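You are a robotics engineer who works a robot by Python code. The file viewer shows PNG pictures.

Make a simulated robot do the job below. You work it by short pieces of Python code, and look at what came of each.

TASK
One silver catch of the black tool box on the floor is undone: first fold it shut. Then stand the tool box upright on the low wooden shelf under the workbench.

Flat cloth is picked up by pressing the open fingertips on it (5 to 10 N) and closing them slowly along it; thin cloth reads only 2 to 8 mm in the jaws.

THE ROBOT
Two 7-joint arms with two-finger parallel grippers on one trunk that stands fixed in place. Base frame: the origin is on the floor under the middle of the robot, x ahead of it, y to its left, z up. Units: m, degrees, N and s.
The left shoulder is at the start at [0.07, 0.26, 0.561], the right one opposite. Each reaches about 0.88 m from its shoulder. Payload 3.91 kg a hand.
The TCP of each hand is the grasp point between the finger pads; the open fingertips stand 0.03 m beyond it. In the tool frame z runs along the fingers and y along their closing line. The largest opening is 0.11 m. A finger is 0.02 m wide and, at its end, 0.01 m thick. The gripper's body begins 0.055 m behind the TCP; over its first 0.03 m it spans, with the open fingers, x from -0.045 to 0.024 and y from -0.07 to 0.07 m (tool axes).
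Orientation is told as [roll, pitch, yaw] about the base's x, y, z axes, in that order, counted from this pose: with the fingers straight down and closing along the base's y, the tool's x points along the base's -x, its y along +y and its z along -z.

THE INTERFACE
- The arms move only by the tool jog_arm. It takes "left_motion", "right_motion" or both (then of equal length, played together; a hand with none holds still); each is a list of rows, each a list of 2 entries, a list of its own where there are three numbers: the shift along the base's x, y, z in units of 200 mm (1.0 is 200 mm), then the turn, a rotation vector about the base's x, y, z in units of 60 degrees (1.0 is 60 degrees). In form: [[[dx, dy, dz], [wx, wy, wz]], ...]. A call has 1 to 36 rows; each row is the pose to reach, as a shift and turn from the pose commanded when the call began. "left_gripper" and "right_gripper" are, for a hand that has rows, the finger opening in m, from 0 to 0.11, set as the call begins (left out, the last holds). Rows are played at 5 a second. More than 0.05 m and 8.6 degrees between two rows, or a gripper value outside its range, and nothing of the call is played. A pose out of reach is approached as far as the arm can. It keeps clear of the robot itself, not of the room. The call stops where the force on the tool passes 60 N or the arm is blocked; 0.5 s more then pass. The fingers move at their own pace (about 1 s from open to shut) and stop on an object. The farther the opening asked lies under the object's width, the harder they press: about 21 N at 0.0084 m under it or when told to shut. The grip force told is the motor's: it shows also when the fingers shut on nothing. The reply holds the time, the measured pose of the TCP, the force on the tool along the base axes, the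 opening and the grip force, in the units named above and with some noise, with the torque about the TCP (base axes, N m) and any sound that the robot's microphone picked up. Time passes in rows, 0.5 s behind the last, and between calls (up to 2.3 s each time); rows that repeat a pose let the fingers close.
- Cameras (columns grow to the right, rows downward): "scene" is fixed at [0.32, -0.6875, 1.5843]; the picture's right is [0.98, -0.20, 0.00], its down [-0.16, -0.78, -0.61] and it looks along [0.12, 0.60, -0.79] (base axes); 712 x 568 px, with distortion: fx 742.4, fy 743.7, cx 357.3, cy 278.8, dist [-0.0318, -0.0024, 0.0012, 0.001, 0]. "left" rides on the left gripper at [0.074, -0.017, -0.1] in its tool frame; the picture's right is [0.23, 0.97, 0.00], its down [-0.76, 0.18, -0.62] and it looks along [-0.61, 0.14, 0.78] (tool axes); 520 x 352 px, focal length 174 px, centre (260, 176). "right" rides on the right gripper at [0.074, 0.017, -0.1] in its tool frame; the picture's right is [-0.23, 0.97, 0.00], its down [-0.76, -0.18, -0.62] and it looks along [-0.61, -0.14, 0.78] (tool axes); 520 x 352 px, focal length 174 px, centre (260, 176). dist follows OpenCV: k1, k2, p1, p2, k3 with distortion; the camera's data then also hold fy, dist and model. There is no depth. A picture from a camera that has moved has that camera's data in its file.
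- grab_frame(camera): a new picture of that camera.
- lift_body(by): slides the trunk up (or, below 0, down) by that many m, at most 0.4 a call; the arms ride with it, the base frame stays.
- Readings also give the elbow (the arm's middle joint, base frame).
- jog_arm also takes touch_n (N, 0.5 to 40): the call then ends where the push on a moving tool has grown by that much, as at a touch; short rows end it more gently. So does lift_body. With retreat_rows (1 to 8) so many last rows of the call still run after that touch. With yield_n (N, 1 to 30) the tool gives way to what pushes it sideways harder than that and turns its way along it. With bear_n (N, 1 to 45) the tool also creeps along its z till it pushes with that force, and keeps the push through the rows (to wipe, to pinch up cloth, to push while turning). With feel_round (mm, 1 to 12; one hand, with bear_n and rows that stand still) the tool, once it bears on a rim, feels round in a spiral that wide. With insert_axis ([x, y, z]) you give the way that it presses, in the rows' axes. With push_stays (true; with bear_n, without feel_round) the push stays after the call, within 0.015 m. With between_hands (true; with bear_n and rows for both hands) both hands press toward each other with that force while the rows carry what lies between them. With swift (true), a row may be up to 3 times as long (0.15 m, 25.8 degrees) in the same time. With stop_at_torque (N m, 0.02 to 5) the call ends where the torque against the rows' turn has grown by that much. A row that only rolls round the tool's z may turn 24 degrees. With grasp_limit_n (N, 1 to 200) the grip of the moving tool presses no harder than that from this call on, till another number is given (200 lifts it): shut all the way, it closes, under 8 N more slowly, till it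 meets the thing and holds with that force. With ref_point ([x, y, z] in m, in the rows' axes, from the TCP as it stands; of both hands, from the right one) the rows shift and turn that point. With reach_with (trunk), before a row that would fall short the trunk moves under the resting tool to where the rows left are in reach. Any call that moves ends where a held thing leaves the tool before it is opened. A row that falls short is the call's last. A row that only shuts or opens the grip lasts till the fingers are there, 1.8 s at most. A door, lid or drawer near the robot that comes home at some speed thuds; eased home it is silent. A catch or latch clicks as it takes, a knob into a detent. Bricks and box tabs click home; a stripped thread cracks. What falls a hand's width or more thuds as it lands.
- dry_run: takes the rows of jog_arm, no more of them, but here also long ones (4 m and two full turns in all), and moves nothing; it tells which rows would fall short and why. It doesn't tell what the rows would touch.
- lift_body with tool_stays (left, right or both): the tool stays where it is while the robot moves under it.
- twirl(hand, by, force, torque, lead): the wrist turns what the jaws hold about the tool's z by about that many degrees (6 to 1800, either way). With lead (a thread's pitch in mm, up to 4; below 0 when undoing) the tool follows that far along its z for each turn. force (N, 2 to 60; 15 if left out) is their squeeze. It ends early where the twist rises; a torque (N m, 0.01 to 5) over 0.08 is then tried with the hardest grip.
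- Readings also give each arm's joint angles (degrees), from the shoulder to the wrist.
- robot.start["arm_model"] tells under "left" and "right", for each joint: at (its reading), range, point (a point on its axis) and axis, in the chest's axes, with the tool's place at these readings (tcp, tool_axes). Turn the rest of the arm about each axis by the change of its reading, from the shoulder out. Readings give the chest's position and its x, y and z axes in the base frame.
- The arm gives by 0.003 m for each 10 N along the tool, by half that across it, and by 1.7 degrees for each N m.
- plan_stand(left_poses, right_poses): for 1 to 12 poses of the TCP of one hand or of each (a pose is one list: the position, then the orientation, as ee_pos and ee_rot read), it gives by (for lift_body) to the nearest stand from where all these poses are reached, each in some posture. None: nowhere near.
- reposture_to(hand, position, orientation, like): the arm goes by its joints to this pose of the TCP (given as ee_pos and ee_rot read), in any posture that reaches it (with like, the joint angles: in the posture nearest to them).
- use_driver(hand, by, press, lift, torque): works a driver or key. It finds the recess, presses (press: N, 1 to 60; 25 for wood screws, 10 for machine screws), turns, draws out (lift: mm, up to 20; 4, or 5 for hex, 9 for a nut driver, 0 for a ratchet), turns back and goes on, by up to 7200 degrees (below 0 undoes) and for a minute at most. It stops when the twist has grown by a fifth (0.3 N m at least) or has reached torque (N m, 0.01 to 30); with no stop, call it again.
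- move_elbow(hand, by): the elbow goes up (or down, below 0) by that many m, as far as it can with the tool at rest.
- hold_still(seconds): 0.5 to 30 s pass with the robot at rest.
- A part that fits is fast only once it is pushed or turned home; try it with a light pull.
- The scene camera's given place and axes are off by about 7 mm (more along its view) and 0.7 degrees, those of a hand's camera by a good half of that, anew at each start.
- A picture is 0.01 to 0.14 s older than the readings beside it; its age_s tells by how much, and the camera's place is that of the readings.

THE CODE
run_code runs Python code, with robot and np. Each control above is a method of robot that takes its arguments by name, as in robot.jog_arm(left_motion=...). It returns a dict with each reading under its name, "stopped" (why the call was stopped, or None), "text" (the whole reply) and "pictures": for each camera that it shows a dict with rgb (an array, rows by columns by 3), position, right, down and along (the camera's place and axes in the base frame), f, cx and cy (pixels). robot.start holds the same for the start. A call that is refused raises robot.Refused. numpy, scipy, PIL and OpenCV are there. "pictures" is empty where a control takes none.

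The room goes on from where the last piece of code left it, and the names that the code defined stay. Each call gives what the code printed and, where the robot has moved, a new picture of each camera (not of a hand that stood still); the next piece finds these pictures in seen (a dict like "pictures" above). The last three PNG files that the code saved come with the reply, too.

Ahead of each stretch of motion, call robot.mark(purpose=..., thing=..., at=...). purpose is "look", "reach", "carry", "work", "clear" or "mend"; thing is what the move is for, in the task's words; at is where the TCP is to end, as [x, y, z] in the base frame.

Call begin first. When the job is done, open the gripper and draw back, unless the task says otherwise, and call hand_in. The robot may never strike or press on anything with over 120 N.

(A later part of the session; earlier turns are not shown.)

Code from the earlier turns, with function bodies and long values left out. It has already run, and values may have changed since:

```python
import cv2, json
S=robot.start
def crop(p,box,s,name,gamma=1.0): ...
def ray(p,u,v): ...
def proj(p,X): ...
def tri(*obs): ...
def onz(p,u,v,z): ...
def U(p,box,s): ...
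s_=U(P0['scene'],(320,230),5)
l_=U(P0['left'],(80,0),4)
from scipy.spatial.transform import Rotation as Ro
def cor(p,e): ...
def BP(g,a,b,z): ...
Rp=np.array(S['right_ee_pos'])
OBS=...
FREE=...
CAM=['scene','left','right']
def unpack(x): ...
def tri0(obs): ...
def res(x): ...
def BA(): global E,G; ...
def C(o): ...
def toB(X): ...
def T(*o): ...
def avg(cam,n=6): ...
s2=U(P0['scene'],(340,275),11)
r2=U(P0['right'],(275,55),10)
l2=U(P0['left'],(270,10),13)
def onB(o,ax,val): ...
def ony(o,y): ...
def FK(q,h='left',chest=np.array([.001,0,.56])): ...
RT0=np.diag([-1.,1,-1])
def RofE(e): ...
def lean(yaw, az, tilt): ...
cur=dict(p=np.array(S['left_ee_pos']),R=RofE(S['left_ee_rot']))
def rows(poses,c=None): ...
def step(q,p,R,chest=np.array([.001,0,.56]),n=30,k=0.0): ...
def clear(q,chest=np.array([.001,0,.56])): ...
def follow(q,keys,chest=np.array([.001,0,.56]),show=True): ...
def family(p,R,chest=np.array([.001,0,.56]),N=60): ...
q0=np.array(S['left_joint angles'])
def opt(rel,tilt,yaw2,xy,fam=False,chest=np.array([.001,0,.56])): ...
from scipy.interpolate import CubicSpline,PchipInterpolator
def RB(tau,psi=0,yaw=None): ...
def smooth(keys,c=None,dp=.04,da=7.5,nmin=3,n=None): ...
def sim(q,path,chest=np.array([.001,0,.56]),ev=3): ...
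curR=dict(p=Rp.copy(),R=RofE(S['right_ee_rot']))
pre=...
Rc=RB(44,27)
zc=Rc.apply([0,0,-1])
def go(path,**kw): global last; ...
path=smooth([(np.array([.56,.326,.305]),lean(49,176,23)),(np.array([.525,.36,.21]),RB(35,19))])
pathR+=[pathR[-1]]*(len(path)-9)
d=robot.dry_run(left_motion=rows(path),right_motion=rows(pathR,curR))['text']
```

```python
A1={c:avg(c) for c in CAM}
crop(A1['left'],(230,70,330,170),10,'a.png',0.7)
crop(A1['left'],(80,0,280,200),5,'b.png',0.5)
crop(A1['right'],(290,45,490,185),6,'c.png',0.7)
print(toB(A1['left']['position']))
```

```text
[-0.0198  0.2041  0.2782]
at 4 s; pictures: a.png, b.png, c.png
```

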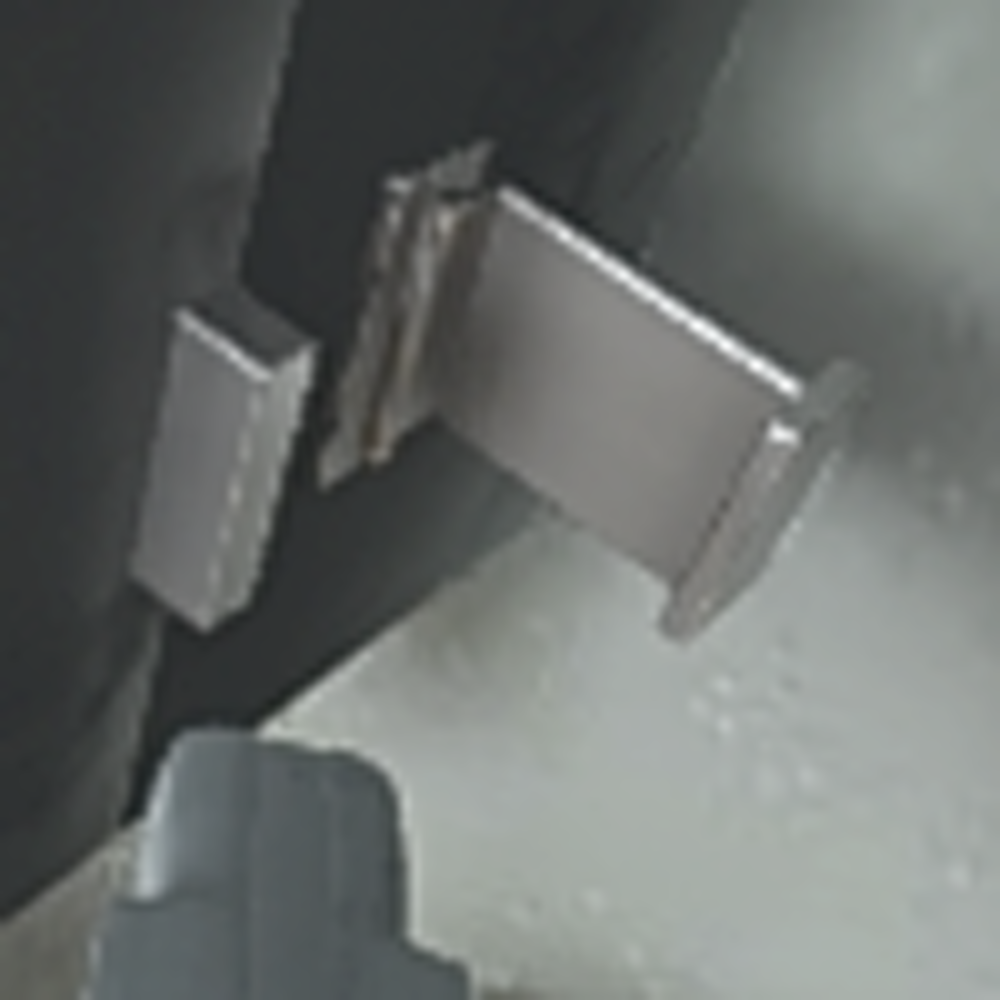

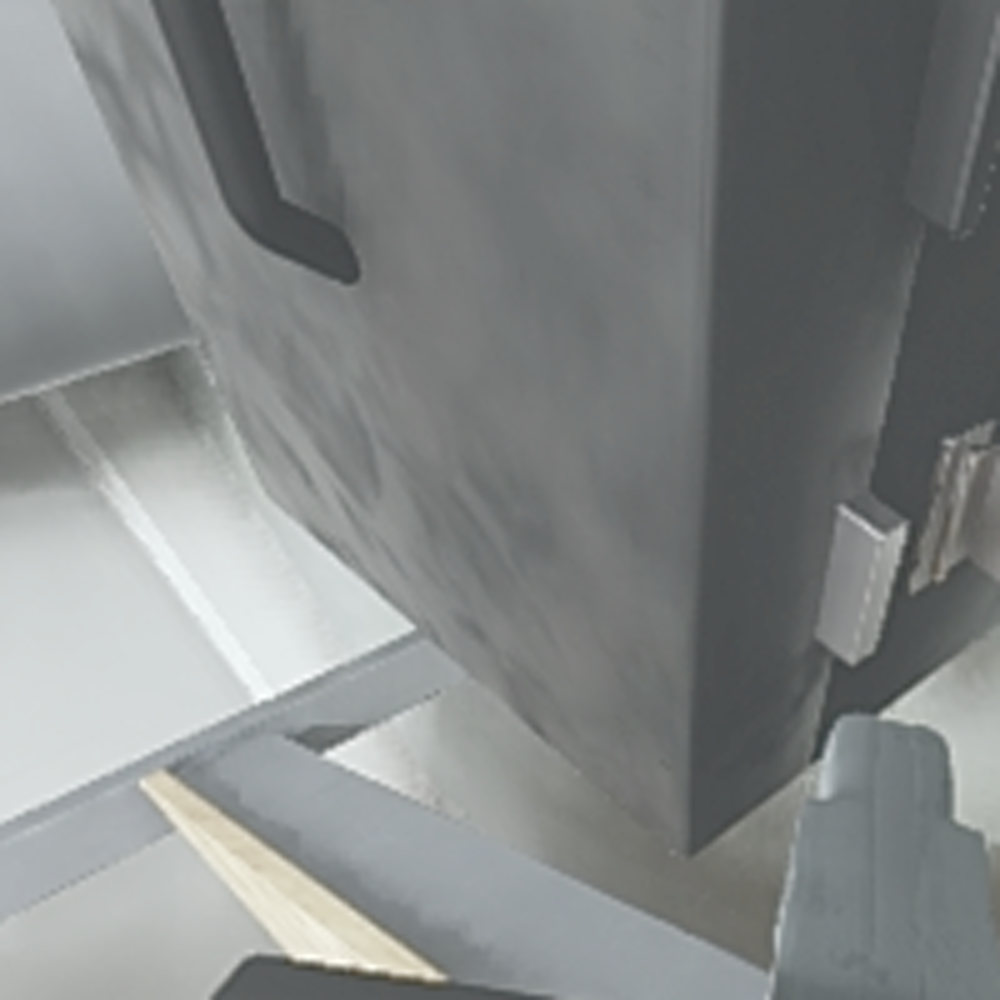

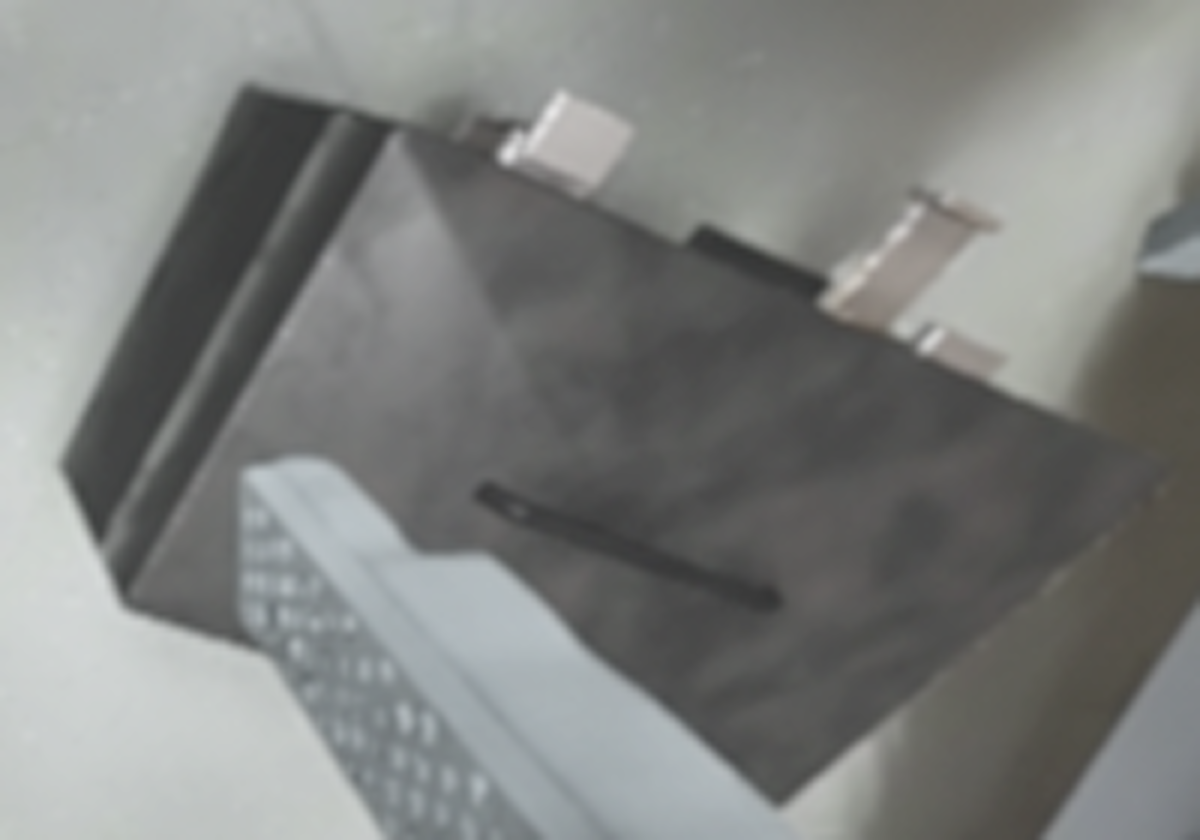

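```python
la=U(A1['left'],(230,70),10);lb=U(A1['left'],(80,0),5);r3=U(A1['right'],(290,45),6)
OBS[0][1].append(r3(395,128));OBS[1][1].extend([lb(690,860),r3(1180,465)]);OBS[2][1].extend([lb(268,500),r3(779,808)]);OBS[3][1].append(r3(128,608))
OBS[4][1].append(r3(245,84));OBS[5][1].append(r3(58,467));OBS[16][1].append(lb(140,782))
FREE[4]=([r2(955,285),l2(630,230),s2(312,240),la(797,432)],None);FREE[5]=([r2(1045,340),l2(748,415),la(682,643),r3(1002,226)],None)
FREE+=[([r2(920,495),l2(455,480),la(268,376),r3(937,328)],None),([r2(1042,542),l2(603,692),la(203,634),r3(1007,356)],None),([r2(925,295),l2(598,258),s2(325,268),la(797,395)],None)]
BA()
for f in FREE[4:]:print(T(*f[0]))
a0=T(*FREE[4][0])[1][0]
for nm,q in dict(plate0=(500,190),plate1=(797,395),hook=(797,432),tab=(865,370),tabin=(845,358),pin=(440,205)).items():print(nm,onB(la(*q),0,a0))
for nm,q in dict(top0=(152,0),top1=(222,190),bot0=(218,0),bot1=(282,197),foot=(350,262)).items():print(nm,onB(lb(*q),1,0))
print(T(lb(345,262),l_(720,368)),T(lb(258,215),l_(705,357),s_(552,328)))
```

```text
{'scene': array([-0.0004,  0.0017, -0.0064, -0.0098, -0.0065,  0.0148]), 'left': array([ 0.0015, -0.001 , -0.0075,  0.0024,  0.0068,  0.0047]), 'right': array([ 0.0018, -0.0002,  0.0103,  0.0052,  0.0046,  0.0006])}
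{'bx': (0.6307, 0.0011), 'by': (0.2007, 0.001), 'yaw': (1.0238, 0.0031), 'L': (0.3949, 0.0016), 'W': (0.2025, 0.0012), 'H': (0.1786, 0.0014), 'sz': (0.2465, 0.0022), 'yf': (0.4782, 0.0024), 'yb': (1.0153, 0.0059), 'x1': (1.2032, 0.0043), 'inset': (0.0012, 0.0011)}
[-0.1  0.3 -0.7 -1.2 -0.8  1.9  0.5 -0.3 -1.9  0.5  1.4  0.9  0.6 -0.1
  2.6  1.   0.9  0.1 -0.9  0.1  0.4  0.4  0.2  1.  -0.6  0.   0.4  1.2
 -0.7 -0.1  0.3 -0.3  1.1 -1.2  0.5 -1.5 -0.4  1.1 -0.9 -0.  -0.5 -1.3
  1.2  0.7  0.4  0.3  1.   0.4 -0.2 -1.1  0.3  0.1  0.3 -0.6  0.1 -1.1
 -0.1  0.  -0.5  0.4 -0.6  0.  -0.5  0.1  1.6 -0.   1.2 -1.2  0.7 -0.9
 -0.1  0.3  0.4  0.1 -0.3 -0.5  0.3 -0.5 -0.3  0.2  0.7 -0.9  0.3 -0.2
 -0.3  0.5 -0.   0.7 -0.4 -0.1  0.1 -0.1  0.1 -0.2  0.2  0.  -0.   0.3
 -0.1 -0.3  0.   0.6  0.3 -0.  -0.3  0.1 -0.1 -0.2  0.1  0.1  0.3 -0.4
  0.1 -0.5  0.1  1.1 -1.  -0.7  0.6 -0.9 -1.  -0.  -0.1  0.1  0.4  0.5
  0.1  0.1 -1.7  0.3 -0.4  0.2  0.4  0.5 -0.3  0.1 -0.9 -0.  -0.1  0.4
 -0.1 -0.1  0.1  0.  -0.1  0.3 -0.8  0.   0.4 -0.7 -0.5  0.1 -0.2  0.
  0.7 -0.1]
(array([0.543 , 0.3635, 0.0886]), array([0.0934, 0.1596, 0.0886]), [0.0003, 0.0004, 0.0008, 0.0004])
(array([0.5611, 0.3918, 0.0894]), array([0.127 , 0.1589, 0.0894]), [0.0025, 0.0012, 0.0014, 0.0002])
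(array([0.5804, 0.3386, 0.1359]), array([0.0916, 0.1147, 0.1359]), [0.0009, 0.0008, 0.0014, 0.0008])
(array([0.6001, 0.3718, 0.1373]), array([0.1302, 0.1152, 0.1373]), [0.001, 0.0008, 0.0009, 0.0003])
(array([0.5465, 0.3616, 0.0797]), array([0.0936, 0.1556, 0.0797]), [0.0008, 0.0002, 0.0001, 0.0008])
plate0 [0.0934 0.1087 0.0805]
plate1 [0.0934 0.1562 0.0815]
hook [0.0934 0.1598 0.088 ]
tab [0.0934 0.1593 0.0686]
tabin [0.0934 0.1564 0.0688]
pin [0.0934 0.1062 0.0907]
top0 [0.0394 0.     0.199 ]
top1 [0.0649 0.     0.1988]
bot0 [0.0397 0.     0.189 ]
bot1 [0.0674 0.     0.1887]
foot [0.0803 0.     0.1792]
(array([0.6724, 0.2679, 0.1801]), array([ 0.0791, -0.0006,  0.1801]), [0.0012, 0.0012]) (array([0.6671, 0.2594, 0.1949]), array([ 0.0691, -0.0005,  0.1949]), [0.0011, 0.0022, 0.0021])
at 4 s; pictures: none, as the robot has not moved
```

```python
Rc=RB(44,27);zc=Rc.apply([0,0,-1])
def tipP(b,z,a=.113):return (BP(G,a,b,z)-.03*zc+[.001,0,0],Rc)
path=smooth([tipP(.186,.10,.108),tipP(.183,.064),tipP(.163,.049)],dp=.022,da=5)
sim(last['left_joint angles'],path)
d=robot.dry_run(left_motion=rows(path))['text'];print(d);assert d.startswith('every')
robot.mark(purpose='reach',thing='undone silver catch of the tool box',at=path[-1][0].tolist())
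go(path)
p=avg('left',3);crop(p,(180,60,340,220),6,'a.png',.7)
```

```text
0 [0.523 0.362 0.205] [  98.  -10.  137.  118.   56.  -52. -131.] 0.000 [0.45 0.22 0.59] (0.049, 'body', 'shelf')
3 [0.508 0.381 0.155] [  88.   -5.  141.  114.   56.  -68. -132.] 0.000 [0.45 0.25 0.52] (0.035, 'body', 'shelf')
6 [0.509 0.39  0.09 ] [  81.   -5.  147.  104.   31.  -71. -111.] 0.000 [0.44 0.25 0.47] (0.05, 'hand', 'shelf')
9 [0.528 0.38  0.068] [ 77. -10. 147.  99.  10. -68. -87.] 0.000 [0.43 0.21 0.45] (0.061, 'wr', 'shelf')
every row is in reach
clock: 6.0
left_ee_pos: [0.5267, 0.3815, 0.0687]
left_ee_rot: [-47.3, -19.0, 78.3]
left_wrist_force: [0.0, -0.4, -0.3]
left_moment: [0.02, 0.02, -0.03]
left_finger_gap: 0.0
left_finger_force: 14.6
left_joint angles: [76.9, -10.8, 146.4, 99.1, 8.8, -68.6, -85.7]
left_elbow: [0.427, 0.2069, 0.4493]
right_ee_pos: [0.419, -0.124, 0.5235]
right_ee_rot: [-0.1, 0.0, 0.0]
right_wrist_force: [0.2, 0.3, 0.7]
right_moment: [0.01, -0.04, 0.01]
right_finger_gap: 0.1101
right_finger_force: 0.0
right_joint angles: [147.4, 14.7, -123.8, 118.3, -49.0, 41.3, -168.0]
right_elbow: [0.2869, -0.3326, 0.8658]
left joints allow a turn about the tool's z of: [60.0, -260.0]
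trunk travel left (down, up): [-0.071, 0.869]
chest position: [0.001, -0.0007, 0.5602]
chest axes: [[1.0, 0.0, 0.0], [0.0, 1.0, 0.0], [0.0, 0.0, 1.0]]
cmd [0.5283 0.38   0.0682] [-47.3 -19.1  78.2]
at 6 s; pictures: scene, left, a.png
```

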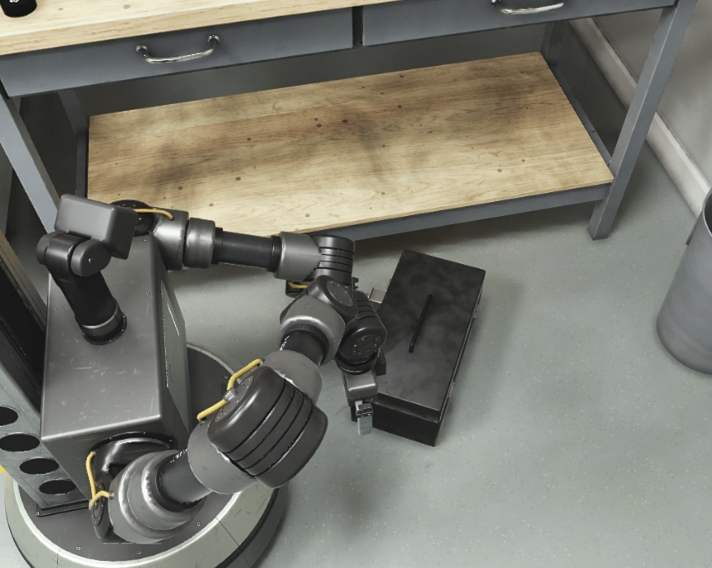

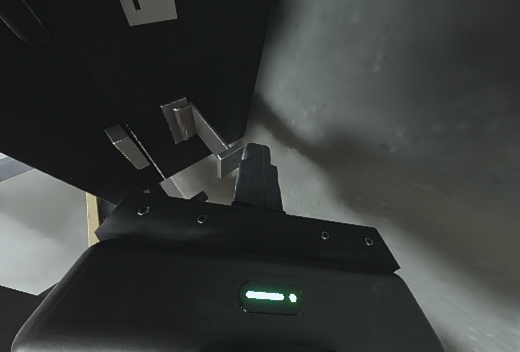

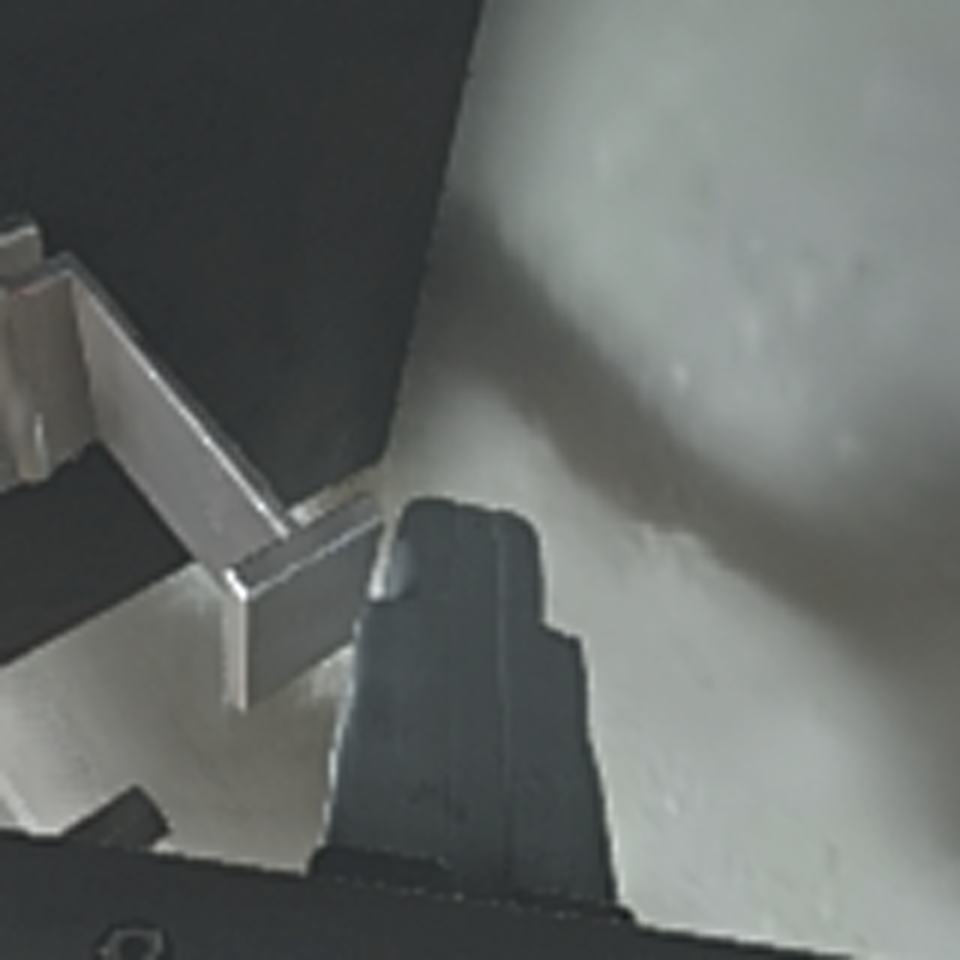

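```python
A2=p;l4=U(A2,(180,60),6)
FREE[4][0].append(l4(246,598));FREE[5][0].append(l4(246,712));FREE[8][0].append(l4(285,536));FREE.append(([la(865,370),l4(384,518)],None));FREE.append(([la(500,190),l4(70,268)],None))
OBS.append((lambda g:BP(g,g['L']/2-g['inset'],g['W']/2-g['inset'],0),[l4(385,462)],1))
import io,contextlib
BA()
for f in FREE[4:]:print(T(*f[0]))
tab=T(*FREE[9][0])[1];print('tip',toB(np.array(last['left_ee_pos'])+.03*zc))
assert abs(tab[1]-.159)<.003 and abs(tab[2]-.0686)<.003
path=[]
for ph in np.linspace(112,25,12):
    f=np.radians(ph);path.append(tipP(.106+.0575*np.sin(f)-.002,.091+.0575*np.cos(f)-.015))
d=robot.dry_run(left_motion=rows(path))['text'];print(d);assert d.startswith('every')
robot.mark(purpose='work',thing='undone silver catch of the tool box',at=path[-1][0].tolist())
go(path,touch_n=12)
print('tip',toB(np.array(last['left_ee_pos'])+.03*zc))
p=avg('left',3);crop(p,(180,60,340,220),6,'a.png',.7)
p2=avg('right',3);crop(p2,(290,45,490,185),6,'b.png',0.7)
```

```text
{'scene': array([-0.0012,  0.0018, -0.0103, -0.0097, -0.0057,  0.0147]), 'left': array([ 0.0018, -0.0006, -0.0072,  0.0013,  0.0066,  0.0054]), 'right': array([ 0.0019, -0.0002,  0.0101,  0.0049,  0.0043,  0.0008])}
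{'bx': (0.6317, 0.001), 'by': (0.2012, 0.0009), 'yaw': (1.0238, 0.003), 'L': (0.3962, 0.0014), 'W': (0.203, 0.0012), 'H': (0.1777, 0.0013), 'sz': (0.246, 0.0021), 'yf': (0.4792, 0.0023), 'yb': (1.0182, 0.0058), 'x1': (1.2061, 0.0041), 'inset': (0.0006, 0.0009)}
[-0.2  0.4 -1.1 -1.2 -0.7  1.8  0.6 -0.2 -1.8  0.3  1.3  1.1  0.6 -0.1
  2.5  1.   0.9  0.2 -1.2  0.1  0.3  0.5  0.3  0.8 -0.5 -0.   0.2  1.5
 -0.7  0.   0.3 -0.3  0.7 -1.2  0.6 -1.7 -0.6  1.3 -0.9  0.3 -0.5 -1.3
  1.3  0.6  0.3  0.5  1.1  0.1 -0.1 -1.2  0.4 -0.2  0.1 -0.6 -0.2 -1.
 -0.2 -0.2 -0.2  0.2 -0.5 -0.1 -0.6 -0.3  1.1 -0.4  0.7 -1.4  0.3 -1.
 -0.5  0.4  0.4  0.2 -0.4 -0.6  0.2 -0.6 -0.3  0.2  0.7 -0.9  0.  -0.3
 -0.3 -0.1 -0.5  0.6 -0.   0.7 -0.4  0.1  0.2 -0.1  0.1 -0.2  0.3  0.
 -0.   0.2 -0.1 -0.2  0.   0.3  0.2 -0.  -0.2  0.1 -0.3 -0.1 -0.1  0.1
  0.8 -0.4  0.3  0.1 -0.2 -0.8  0.5  1.4 -1.2 -0.4  1.2 -0.1 -1.2 -0.5
 -0.3 -1.7 -0.5  0.3  0.4  0.5  0.1  0.1 -1.9  0.2 -0.4  0.4  0.4  0.5
 -0.3  0.1 -1.3 -0.1 -0.1  0.4 -0.2 -0.1  0.5  0.1  0.2  0.8 -1.2 -0.6
  1.3  0.   0.1 -0.1 -0.1 -0.3 -1.   0.6  1.6 -0.   0.3 -0.7 -0.5  0.
 -0.3 -0.1  0.7  0.1]
(array([0.5441, 0.3655, 0.0848]), array([0.0948, 0.1602, 0.0848]), [0.0003, 0.0011, 0.0009, 0.0002, 0.0005])
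(array([0.5625, 0.3947, 0.0852]), array([0.1293, 0.1597, 0.0852]), [0.0031, 0.0016, 0.0013, 0.0011, 0.0013])
(array([0.5812, 0.3396, 0.1348]), array([0.0919, 0.1151, 0.1348]), [0.0011, 0.0008, 0.0016, 0.0008])
(array([0.601 , 0.3729, 0.1361]), array([0.1307, 0.1155, 0.1361]), [0.0012, 0.0009, 0.0013, 0.0003])
(array([0.5477, 0.3634, 0.076 ]), array([0.0948, 0.1561, 0.076 ]), [0.0008, 0.0007, 0.0004, 0.0013, 0.0008])
(array([0.5461, 0.3668, 0.0619]), array([0.0969, 0.1592, 0.0619]), [0.0001, 0.0001])
(array([0.591 , 0.3386, 0.0742]), array([0.0962, 0.1062, 0.0742]), [0.001, 0.001])
tip [0.113  0.1649 0.0495]
Traceback (most recent call last):
  File "code16", line 9, in <module>
    assert abs(tab[1]-.159)<.003 and abs(tab[2]-.0686)<.003
           ^^^^^^^^^^^^^^^^^^^^^^^^^^^^^^^^^^^^^^^^^^^^^^^^
AssertionError
at 6 s; pictures: none, as the robot has not moved
```

```python
for nm,q in dict(plate0=(70,268),hook=(246,598),tab=(384,518),pin=(8,295)).items():print(nm,onB(l4(*q),0,.094))
print('keeper',onB((A2,111,142),0,.092))
M=RofE(last['left_ee_rot']).as_matrix()@RT0;t=np.array(last['left_ee_pos'])
def onT(o,ax,val):
    p,d=ray(*C(o));p0=M.T@(p-t);d0=M.T@d;return (p0+d0*(val-p0[ax])/d0[ax]).round(4)
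for q in[(405,503),(470,505),(530,518),(385,595),(368,600),(545,622),(582,640),(328,845),(615,900)]:print(q,onT(l4(*q),0,.01))
X=BP(G,*onB(l4(384,518),0,.094));print(M.T@(X-t),M.T@(X+.034*np.array([np.cos(G['yaw']),np.sin(G['yaw']),0])-t))
```

```text
plate0 [0.094  0.1068 0.0747]
hook [0.094  0.1605 0.0845]
tab [0.094  0.1606 0.0634]
pin [0.094  0.1072 0.0838]
keeper [0.092  0.1128 0.1352]
(405, 503) [ 0.01   -0.0099  0.0272]
(470, 505) [ 0.01   -0.0006  0.0305]
(530, 518) [0.01   0.0084 0.0303]
(385, 595) [ 0.01   -0.0111  0.0031]
(368, 600) [ 0.01   -0.0131  0.0013]
(545, 622) [0.01   0.0091 0.0038]
(582, 640) [0.01   0.0137 0.0013]
(328, 845) [ 0.01   -0.0136 -0.0391]
(615, 900) [ 0.01    0.0133 -0.0405]
[ 0.01376869 -0.01271716  0.01505615] [-0.01650862 -0.01280541  0.03052474]
at 6 s; pictures: none, as the robot has not moved
```

```python
path=[]
for ph in np.linspace(109,24,12):
    f=np.radians(ph);path.append(tipP(.107+.058*np.sin(f)-.004,.087+.058*np.cos(f)-.015))
d=robot.dry_run(left_motion=rows(path))['text'];print(d);assert d.startswith('every')
robot.mark(purpose='work',thing='undone silver catch of the tool box',at=path[-1][0].tolist())
go(path,touch_n=12)
print('tip',toB(np.array(last['left_ee_pos'])+.03*zc))
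p=avg('left',3);crop(p,(180,60,340,220),6,'a.png',.7)
p2=avg('right',3);crop(p2,(290,45,490,185),6,'b.png',0.7)
```

```text
every row is in reach
clock: 10.0
left_ee_pos: [0.5577, 0.3612, 0.1448]
left_ee_rot: [-47.1, -19.1, 78.4]
left_wrist_force: [-2.4, 0.2, -0.4]
left_moment: [0.0, 0.01, 0.01]
left_finger_gap: 0.0
left_finger_force: 14.8
left_joint angles: [84.6, -19.5, 137.1, 107.1, 19.3, -65.1, -84.6]
left_elbow: [0.4319, 0.1575, 0.5029]
right_ee_pos: [0.419, -0.1241, 0.5232]
right_ee_rot: [-0.1, 0.0, 0.0]
right_wrist_force: [0.2, -0.7, 0.2]
right_moment: [-0.02, 0.02, 0.01]
right_finger_gap: 0.1101
right_finger_force: 0.0
right_joint angles: [147.4, 14.7, -123.8, 118.3, -49.1, 41.3, -168.0]
right_elbow: [0.2859, -0.3315, 0.8646]
left joints allow a turn about the tool's z of: [90.0, -270.0]
trunk travel left (down, up): [-0.071, 0.869]
chest position: [0.0011, -0.0007, 0.5599]
chest axes: [[1.0, 0.0001, -0.0003], [-0.0001, 1.0, 0.0], [0.0003, 0.0, 1.0]]
heard: click
cmd [0.5604 0.3616 0.1442] [-47.3 -19.1  78.2]
tip [0.1118 0.1278 0.1256]
at 10 s; pictures: scene, left, a.png, b.png
```

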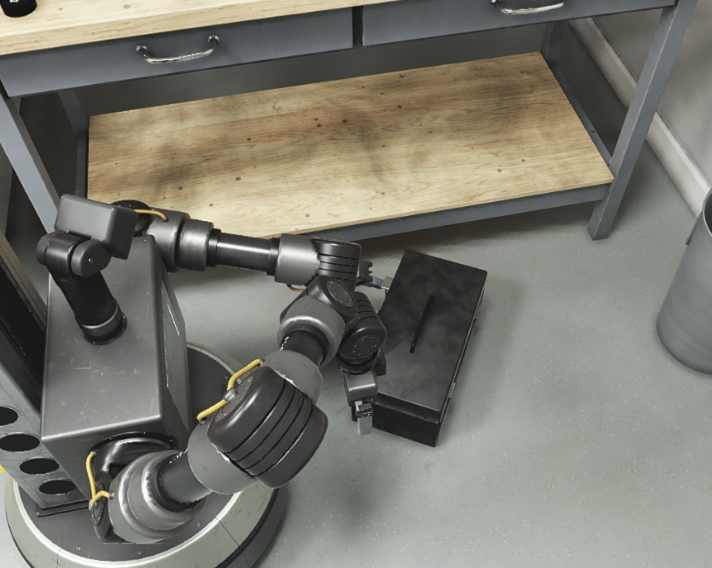

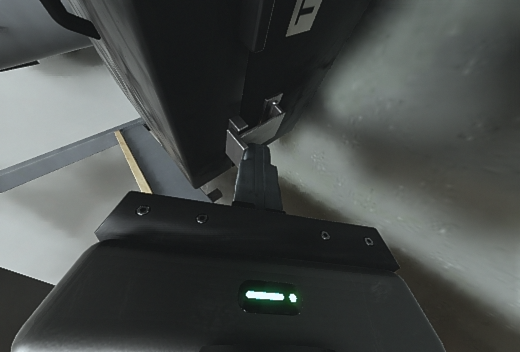

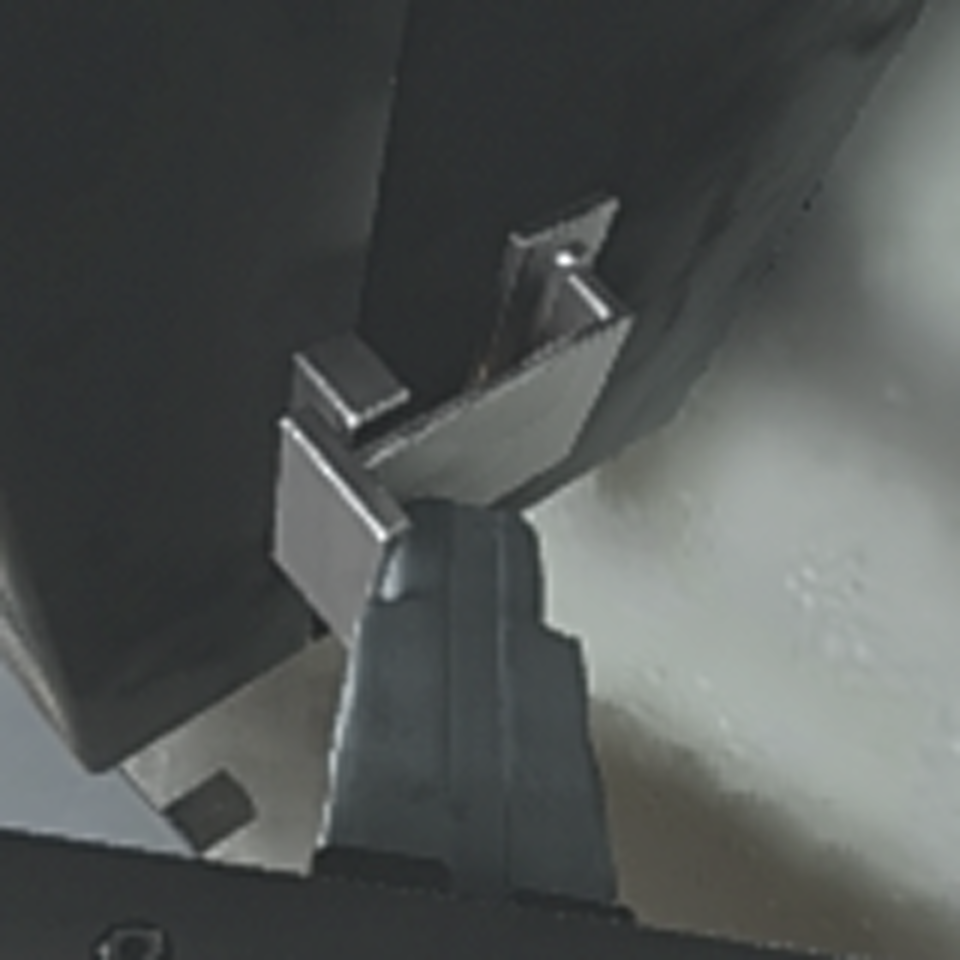

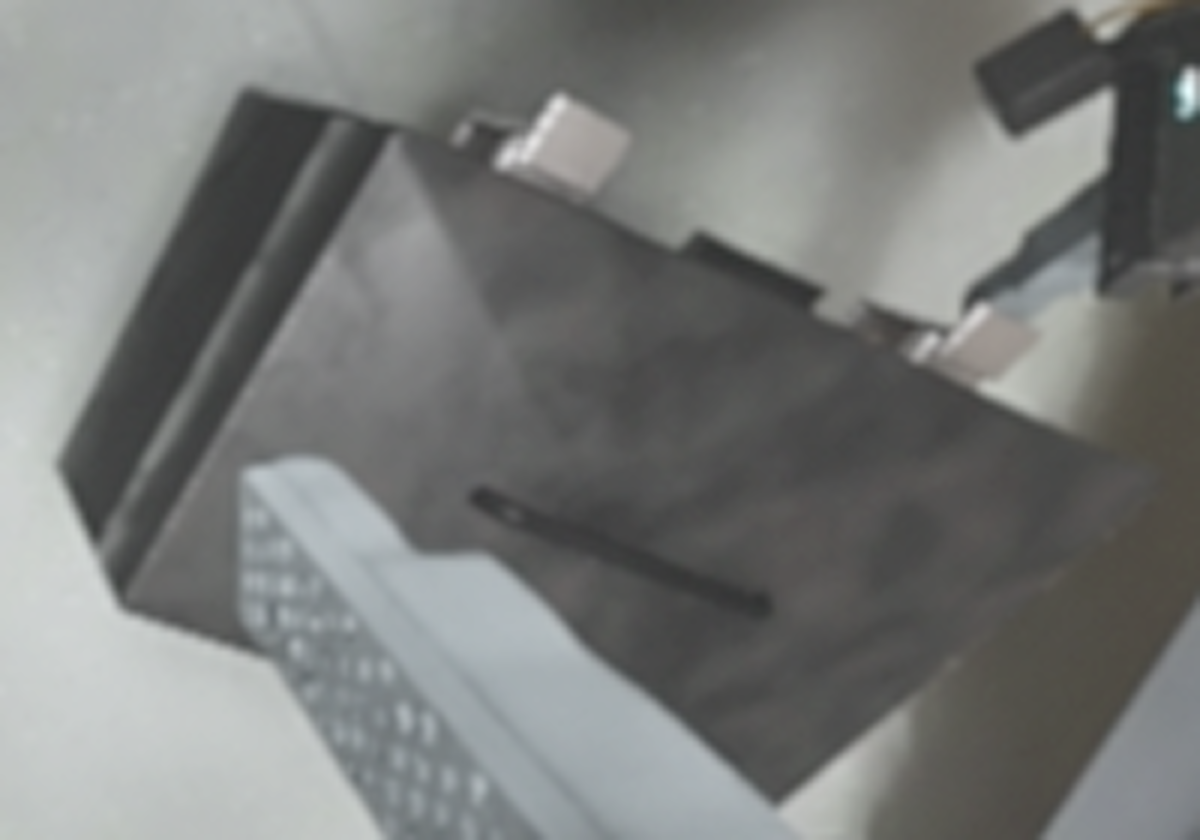

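```python
A3=p;l5=U(A3,(180,60),6)
for nm,q in dict(pin=(568,260),plate_lo=(630,317),plate_hi=(368,468),hook=(285,423),tab=(385,540),base_lo=(618,203),base_hi=(520,245),k0=(298,357),k1=(352,424),k2=(408,394)).items():print(nm,onB(l5(*q),0,.094))
sc=avg('scene');crop(sc,(320,230,520,460),5,'a.png',0.7);crop(A1['scene'],(320,230,520,460),5,'b.png',0.7);crop(A3,(0,0,240,200),4,'c.png',.5)
# shift of lid corners and handle between the two scene pictures
g0=cv2.cvtColor(A1['scene']['rgb'],cv2.COLOR_RGB2GRAY);g1=cv2.cvtColor(sc['rgb'],cv2.COLOR_RGB2GRAY);cs=cor(sc,E['scene'])
Xs=[BP(G,.198,.1,.178),BP(G,.198,-.1,.178),BP(G,-.198,-.1,0),BP(G,.07,0,.194),BP(G,-.08,0,.18)]
uv=np.float32([proj(cs,X) for X in Xs]);uv2,st,_=cv2.calcOpticalFlowPyrLK(g0,g1,uv,None,winSize=(13,13),maxLevel=1)
for X,w in zip(Xs,uv2):print(toB(X),toB(onz(cs,*w,X[2]))-toB(X))
```

```text
pin [0.094  0.1029 0.0871]
plate_lo [0.094  0.1161 0.0861]
plate_hi [0.094  0.1168 0.1366]
hook [0.094  0.1055 0.1415]
tab [0.094  0.1266 0.1415]
base_lo [0.094  0.0978 0.0712]
base_hi [0.094  0.0969 0.0919]
k0 [0.094  0.0976 0.1335]
k1 [0.094  0.1102 0.1341]
k2 [0.094  0.1101 0.1244]
[0.198 0.1   0.178] [ 0.0068 -0.0055  0.    ]
[ 0.198 -0.1    0.178] [-0.0021 -0.0044  0.    ]
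[-0.198 -0.1    0.   ] [-0.0009 -0.0016  0.    ]
[0.07  0.    0.194] [ 0.0012 -0.0029  0.    ]
[-0.08 -0.    0.18] [ 0.0001 -0.0024  0.    ]
at 10 s; pictures: a.png, b.png, c.png
```

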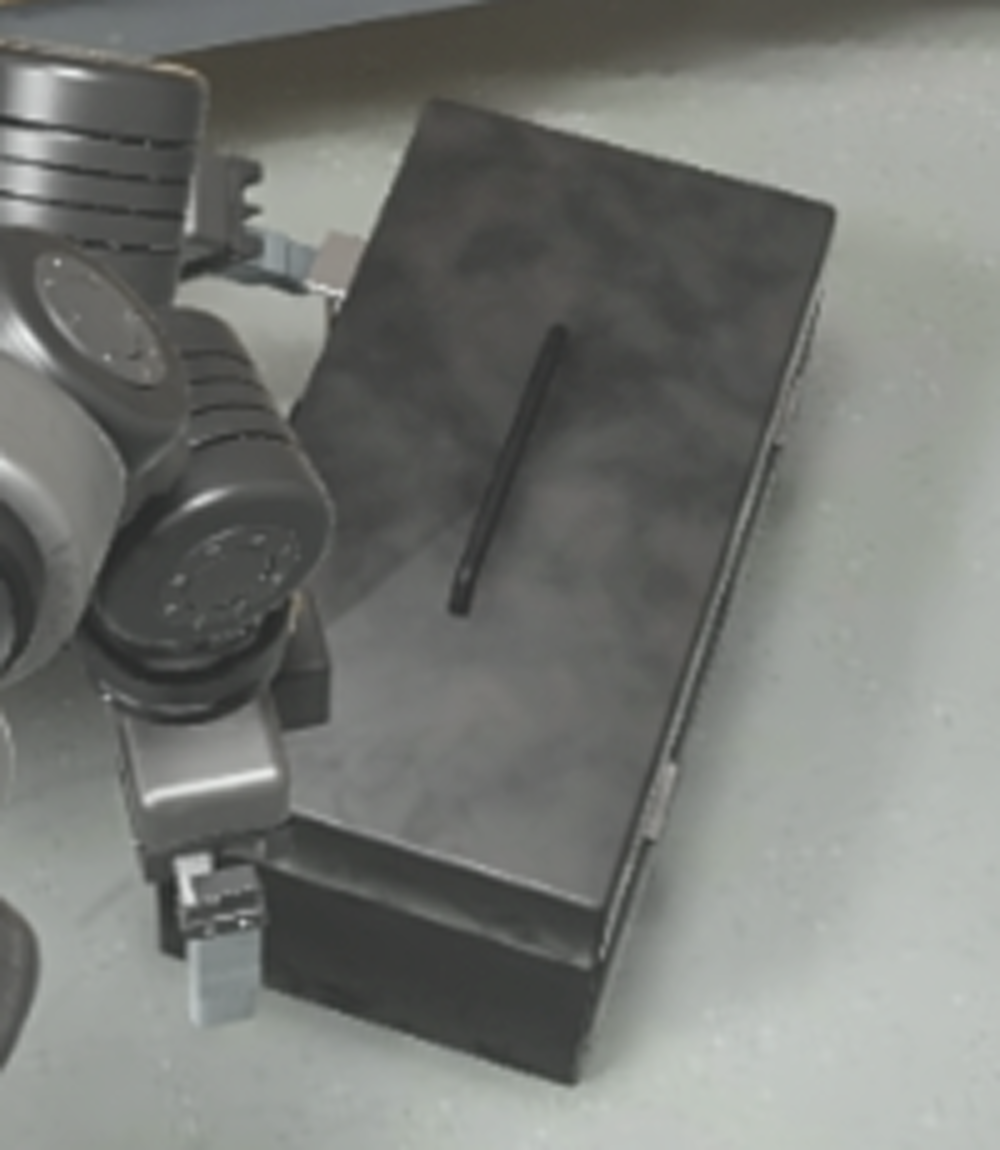

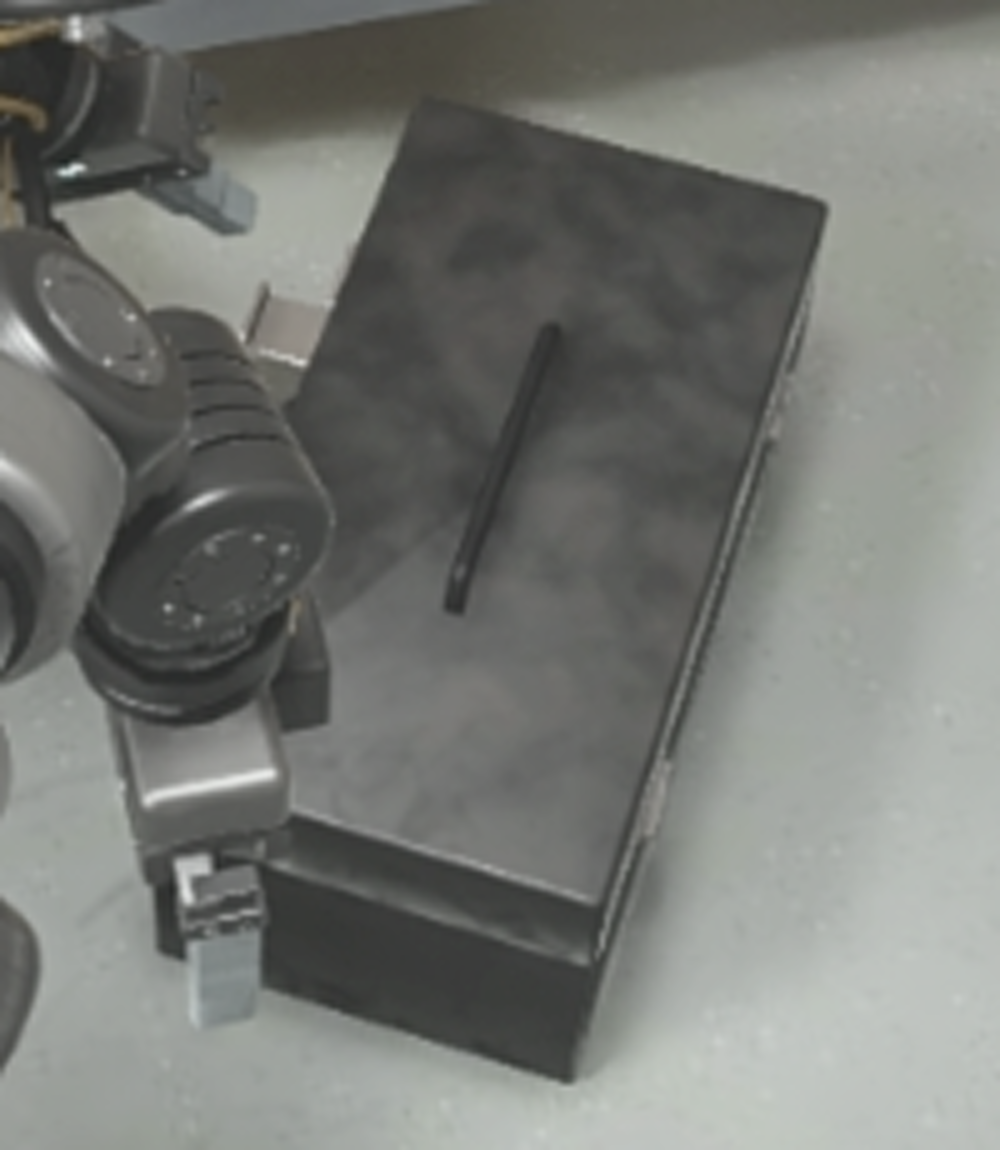

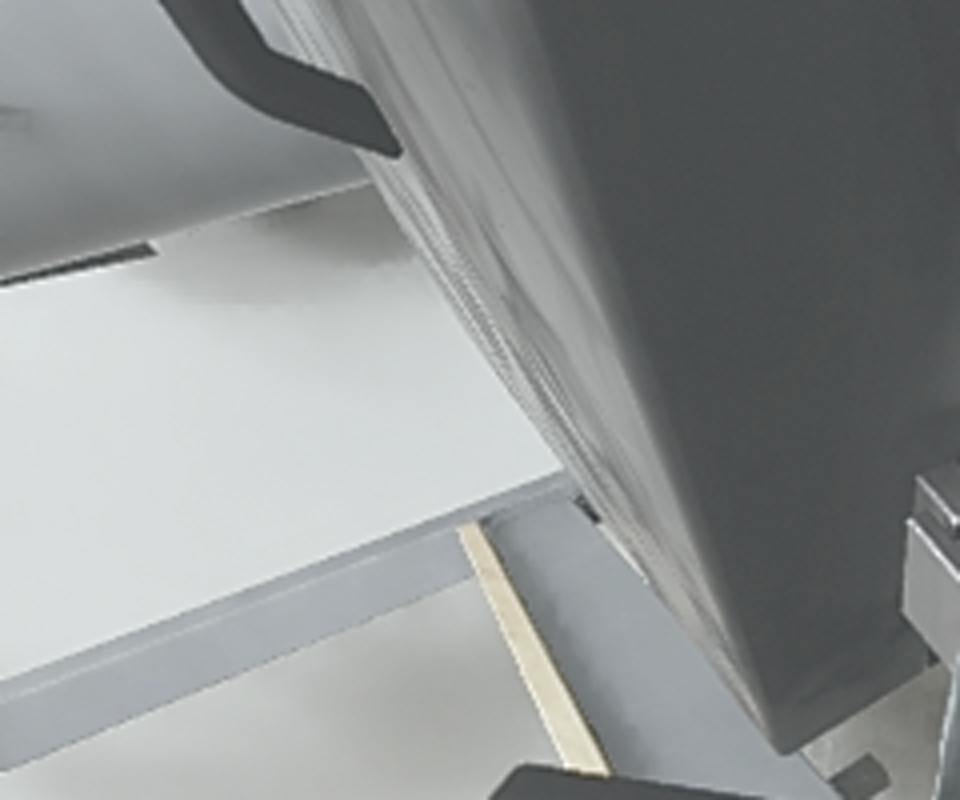

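```python
Gold=dict(G);c=BP(G,0,-.003,0);G['bx'],G['by']=c[:2];G['yaw']-=np.radians(.5)
l6=U(A3,(0,0),4)
for nm,q in dict(top0=(160,0),top1=(205,65),bot0=(240,0),bot1=(270,48),foot0=(362,88),foot1=(400,155)).items():print(nm,onB(l6(*q),1,0))
print('lid corner',onB(l6(782,760),1,.1015))
Y0=np.degrees(G['yaw'])
def hold(bar,yaw,tau,d=.01):
    R=RB(tau,0,yaw);return (np.array(bar)-(.03-d)*R.apply([0,0,-1]),R)
tau=38;Rg=RB(tau);zg=Rg.apply([0,0,-1]);bar=BP(G,0,0,.1935)
appr=smooth([tipP(.148,.14,.10),(BP(G,.07,.14,.205)-.03*RB(41,18).apply([0,0,-1]),RB(41,18)),hold(bar,Y0,tau,-.03)],dp=.025,da=5)
qa=sim(last['left_joint angles'],appr)
for xy,y2 in[((.5,.625),180),((.45,.625),180),((.55,.63),175)]:
    ks=[hold(bar,Y0,tau),hold([.635,.235,.465],68,tau),hold([.6,.37,.47],118,tau),hold([xy[0]+.02,.52,.465],165,tau),hold([*xy,.458],y2,tau),hold([*xy,.44],y2,tau),hold([*xy,.44],y2,tau,-.02),hold([xy[0],.46,.48],y2,tau)]
    print(xy);follow(qa,ks);print(robot.dry_run(left_motion=rows(appr+ks))['text'])
```

```text
top0 [0.0577 0.     0.1966]
top1 [0.0655 0.     0.1967]
bot0 [0.0585 0.     0.1875]
bot1 [0.0644 0.     0.1875]
foot0 [0.0711 0.     0.1785]
foot1 [0.0817 0.     0.1784]
lid corner [0.1932 0.1015 0.1778]
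0 [0.555 0.362 0.147] [ 85. -20. 137. 108.  20. -66. -85.] 0.000 [0.43 0.15 0.5 ] (0.057, 'body', 'shelf')
3 [0.534 0.354 0.191] [  83.  -23.  120.  116.   58.  -68. -108.] 0.000 [0.43 0.14 0.5 ] (0.061, 'body', 'shelf')
6 [0.533 0.323 0.231] [  89.  -20.  117.  119.   84.  -54. -133.] 0.000 [0.44 0.16 0.54] (0.081, 'body', 'shelf')
9 [0.561 0.275 0.239] [  95.  -23.  122.  113.   76.  -44. -123.] 0.000 [0.43 0.14 0.58] (0.122, 'body', 'shelf')
12 [0.6   0.223 0.241] [ 101.  -23.  132.  103.   65.  -34. -113.] 0.000 [0.43 0.13 0.61] (0.167, 'body', 'shelf')
13 [0.603 0.219 0.241] [ 102.  -23.  133.  103.   64.  -33. -112.] 0.000 [0.43 0.13 0.61] (0.171, 'body', 'shelf')
(0.5, 0.625)
   [0.624 0.206 0.209] [  98.  -23.  135.   95.   57.  -33. -105.] err 0.000 elb [0.43 0.13 0.59] j5 [0.52 0.28 0.44] j6 [0.52 0.27 0.36] (0.171, 'body', 'shelf')
   [0.624 0.24  0.481] [134. -23. 134. 107.  62.  -6. -98.] err 0.000 elb [0.34 0.13 0.79] j5 [0.48 0.3  0.7 ] j6 [0.52 0.28 0.63] (0.115, 'fore', 'drawer')
   [0.589 0.364 0.486] [140. -23. 141. 115.  27.  -2. -60.] err 0.000 elb [0.32 0.13 0.82] j5 [0.45 0.29 0.7 ] j6 [0.49 0.31 0.64] (0.115, 'fore', 'drawer')
   [0.517 0.508 0.481] [131. -19. 128. 111.  17.  15. -27.] err 0.000 elb [0.36 0.16 0.79] j5 [0.46 0.35 0.68] j6 [0.49 0.4  0.63] (0.07, 'wr', 'drawer')
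   [0.5   0.613 0.474] [126.  -6. 122.  99.  15.  22. -22.] err 0.000 elb [0.39 0.25 0.77] j5 [0.47 0.44 0.67] j6 [0.5  0.5  0.62] (0.014, 'fore', 'drawer')
   [0.5   0.613 0.456] [124.  -6. 123. 100.  14.  20. -21.] err 0.000 elb [0.39 0.25 0.76] j5 [0.47 0.44 0.66] j6 [0.5  0.5  0.61] (0.015, 'fore', 'drawer')
   [0.5   0.594 0.479] [127.  -9. 123. 101.  15.  23. -21.] err 0.000 elb [0.38 0.23 0.77] j5 [0.47 0.42 0.68] j6 [0.5  0.48 0.63] (0.016, 'fore', 'drawer')
   [0.5   0.448 0.496] [138. -23. 141. 111.   4.  30. -13.] err 0.000 elb [0.33 0.13 0.81] j5 [0.46 0.28 0.69] j6 [0.5  0.33 0.65] (0.021, 'fore', 'drawer')
left hand would fall short: row 16, 17, 18, 19, 22 (row 16: the arm would meet the robot's body; short by 0.022 m and 1.0 degrees; the last pose is in reach with the trunk moved by 0.05 m; with reach_with the robot looks for a place from which the rows are in reach)
(0.45, 0.625)
   [0.624 0.206 0.209] [  98.  -23.  135.   95.   57.  -33. -105.] err 0.000 elb [0.43 0.13 0.59] j5 [0.52 0.28 0.44] j6 [0.52 0.27 0.36] (0.171, 'body', 'shelf')
   [0.624 0.24  0.481] [134. -23. 134. 107.  62.  -6. -98.] err 0.000 elb [0.34 0.13 0.79] j5 [0.48 0.3  0.7 ] j6 [0.52 0.28 0.63] (0.115, 'fore', 'drawer')
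   [0.589 0.364 0.486] [140. -23. 141. 115.  27.  -2. -60.] err 0.000 elb [0.32 0.13 0.82] j5 [0.45 0.29 0.7 ] j6 [0.49 0.31 0.64] (0.115, 'fore', 'drawer')
   [0.467 0.508 0.481] [134. -20. 127. 121.  17.   8. -32.] err 0.000 elb [0.35 0.15 0.8 ] j5 [0.41 0.35 0.69] j6 [0.44 0.4  0.63] (0.069, 'wr', 'drawer')
   [0.45  0.613 0.474] [128.  -7. 120. 109.  16.  15. -26.] err 0.000 elb [0.38 0.24 0.78] j5 [0.43 0.44 0.68] j6 [0.45 0.5  0.62] (0.011, 'fore', 'drawer')
   [0.45  0.613 0.456] [126.  -7. 121. 110.  15.  13. -25.] err 0.000 elb [0.39 0.24 0.77] j5 [0.43 0.44 0.66] j6 [0.45 0.5  0.61] (0.012, 'fore', 'drawer')
   [0.45  0.594 0.479] [129. -10. 121. 111.  16.  16. -25.] err 0.000 elb [0.37 0.22 0.79] j5 [0.43 0.42 0.68] j6 [0.45 0.48 0.63] (0.014, 'fore', 'drawer')
   [0.45  0.448 0.496] [143. -23. 144. 121.   1.  24. -16.] err 0.000 elb [0.3  0.13 0.83] j5 [0.42 0.28 0.7 ] j6 [0.45 0.33 0.65] (0.019, 'fore', 'drawer')
left hand would fall short: row 16, 17, 18, 19, 22 (row 16: the arm would meet the robot's body; short by 0.022 m and 1.0 degrees; the last pose is in reach with the trunk moved by 0.05 m; with reach_with the robot looks for a place from which the rows are in reach)
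(0.55, 0.63)
   [0.624 0.206 0.209] [  98.  -23.  135.   95.   57.  -33. -105.] err 0.000 elb [0.43 0.13 0.59] j5 [0.52 0.28 0.44] j6 [0.52 0.27 0.36] (0.171, 'body', 'shelf')
   [0.624 0.24  0.481] [134. -23. 134. 107.  62.  -6. -98.] err 0.000 elb [0.34 0.13 0.79] j5 [0.48 0.3  0.7 ] j6 [0.52 0.28 0.63] (0.115, 'fore', 'drawer')
   [0.589 0.364 0.486] [140. -23. 141. 115.  27.  -2. -60.] err 0.000 elb [0.32 0.13 0.82] j5 [0.45 0.29 0.7 ] j6 [0.49 0.31 0.64] (0.115, 'fore', 'drawer')
   [0.567 0.508 0.481] [128. -17. 129. 100.  16.  21. -24.] err 0.000 elb [0.37 0.17 0.77] j5 [0.5  0.35 0.68] j6 [0.54 0.4  0.63] (0.07, 'wr', 'drawer')
   [0.549 0.618 0.474] [124.  -4. 124.  90.  15.  25. -23.] err 0.000 elb [0.4  0.26 0.76] j5 [0.5  0.45 0.67] j6 [0.54 0.5  0.62] (0.013, 'fore', 'drawer')
   [0.549 0.618 0.456] [122.  -3. 125.  91.  15.  23. -22.] err 0.000 elb [0.4  0.26 0.75] j5 [0.51 0.45 0.65] j6 [0.54 0.5  0.61] (0.014, 'fore', 'drawer')
   [0.547 0.599 0.479] [125.  -6. 125.  93.  15.  26. -22.] err 0.000 elb [0.39 0.24 0.76] j5 [0.5  0.43 0.68] j6 [0.54 0.48 0.63] (0.014, 'fore', 'drawer')
   [0.549 0.448 0.496] [133. -23. 137. 103.  10.  32. -13.] err 0.000 elb [0.35 0.13 0.79] j5 [0.49 0.29 0.69] j6 [0.54 0.33 0.65] (0.018, 'fore', 'drawer')
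left hand would fall short: row 16, 17, 18, 19, 22 (row 16: the arm would meet the robot's body; short by 0.022 m and 1.0 degrees; the last pose is in reach with the trunk moved by 0.05 m; with reach_with the robot looks for a place from which the rows are in reach)
at 10 s; pictures: scene
```

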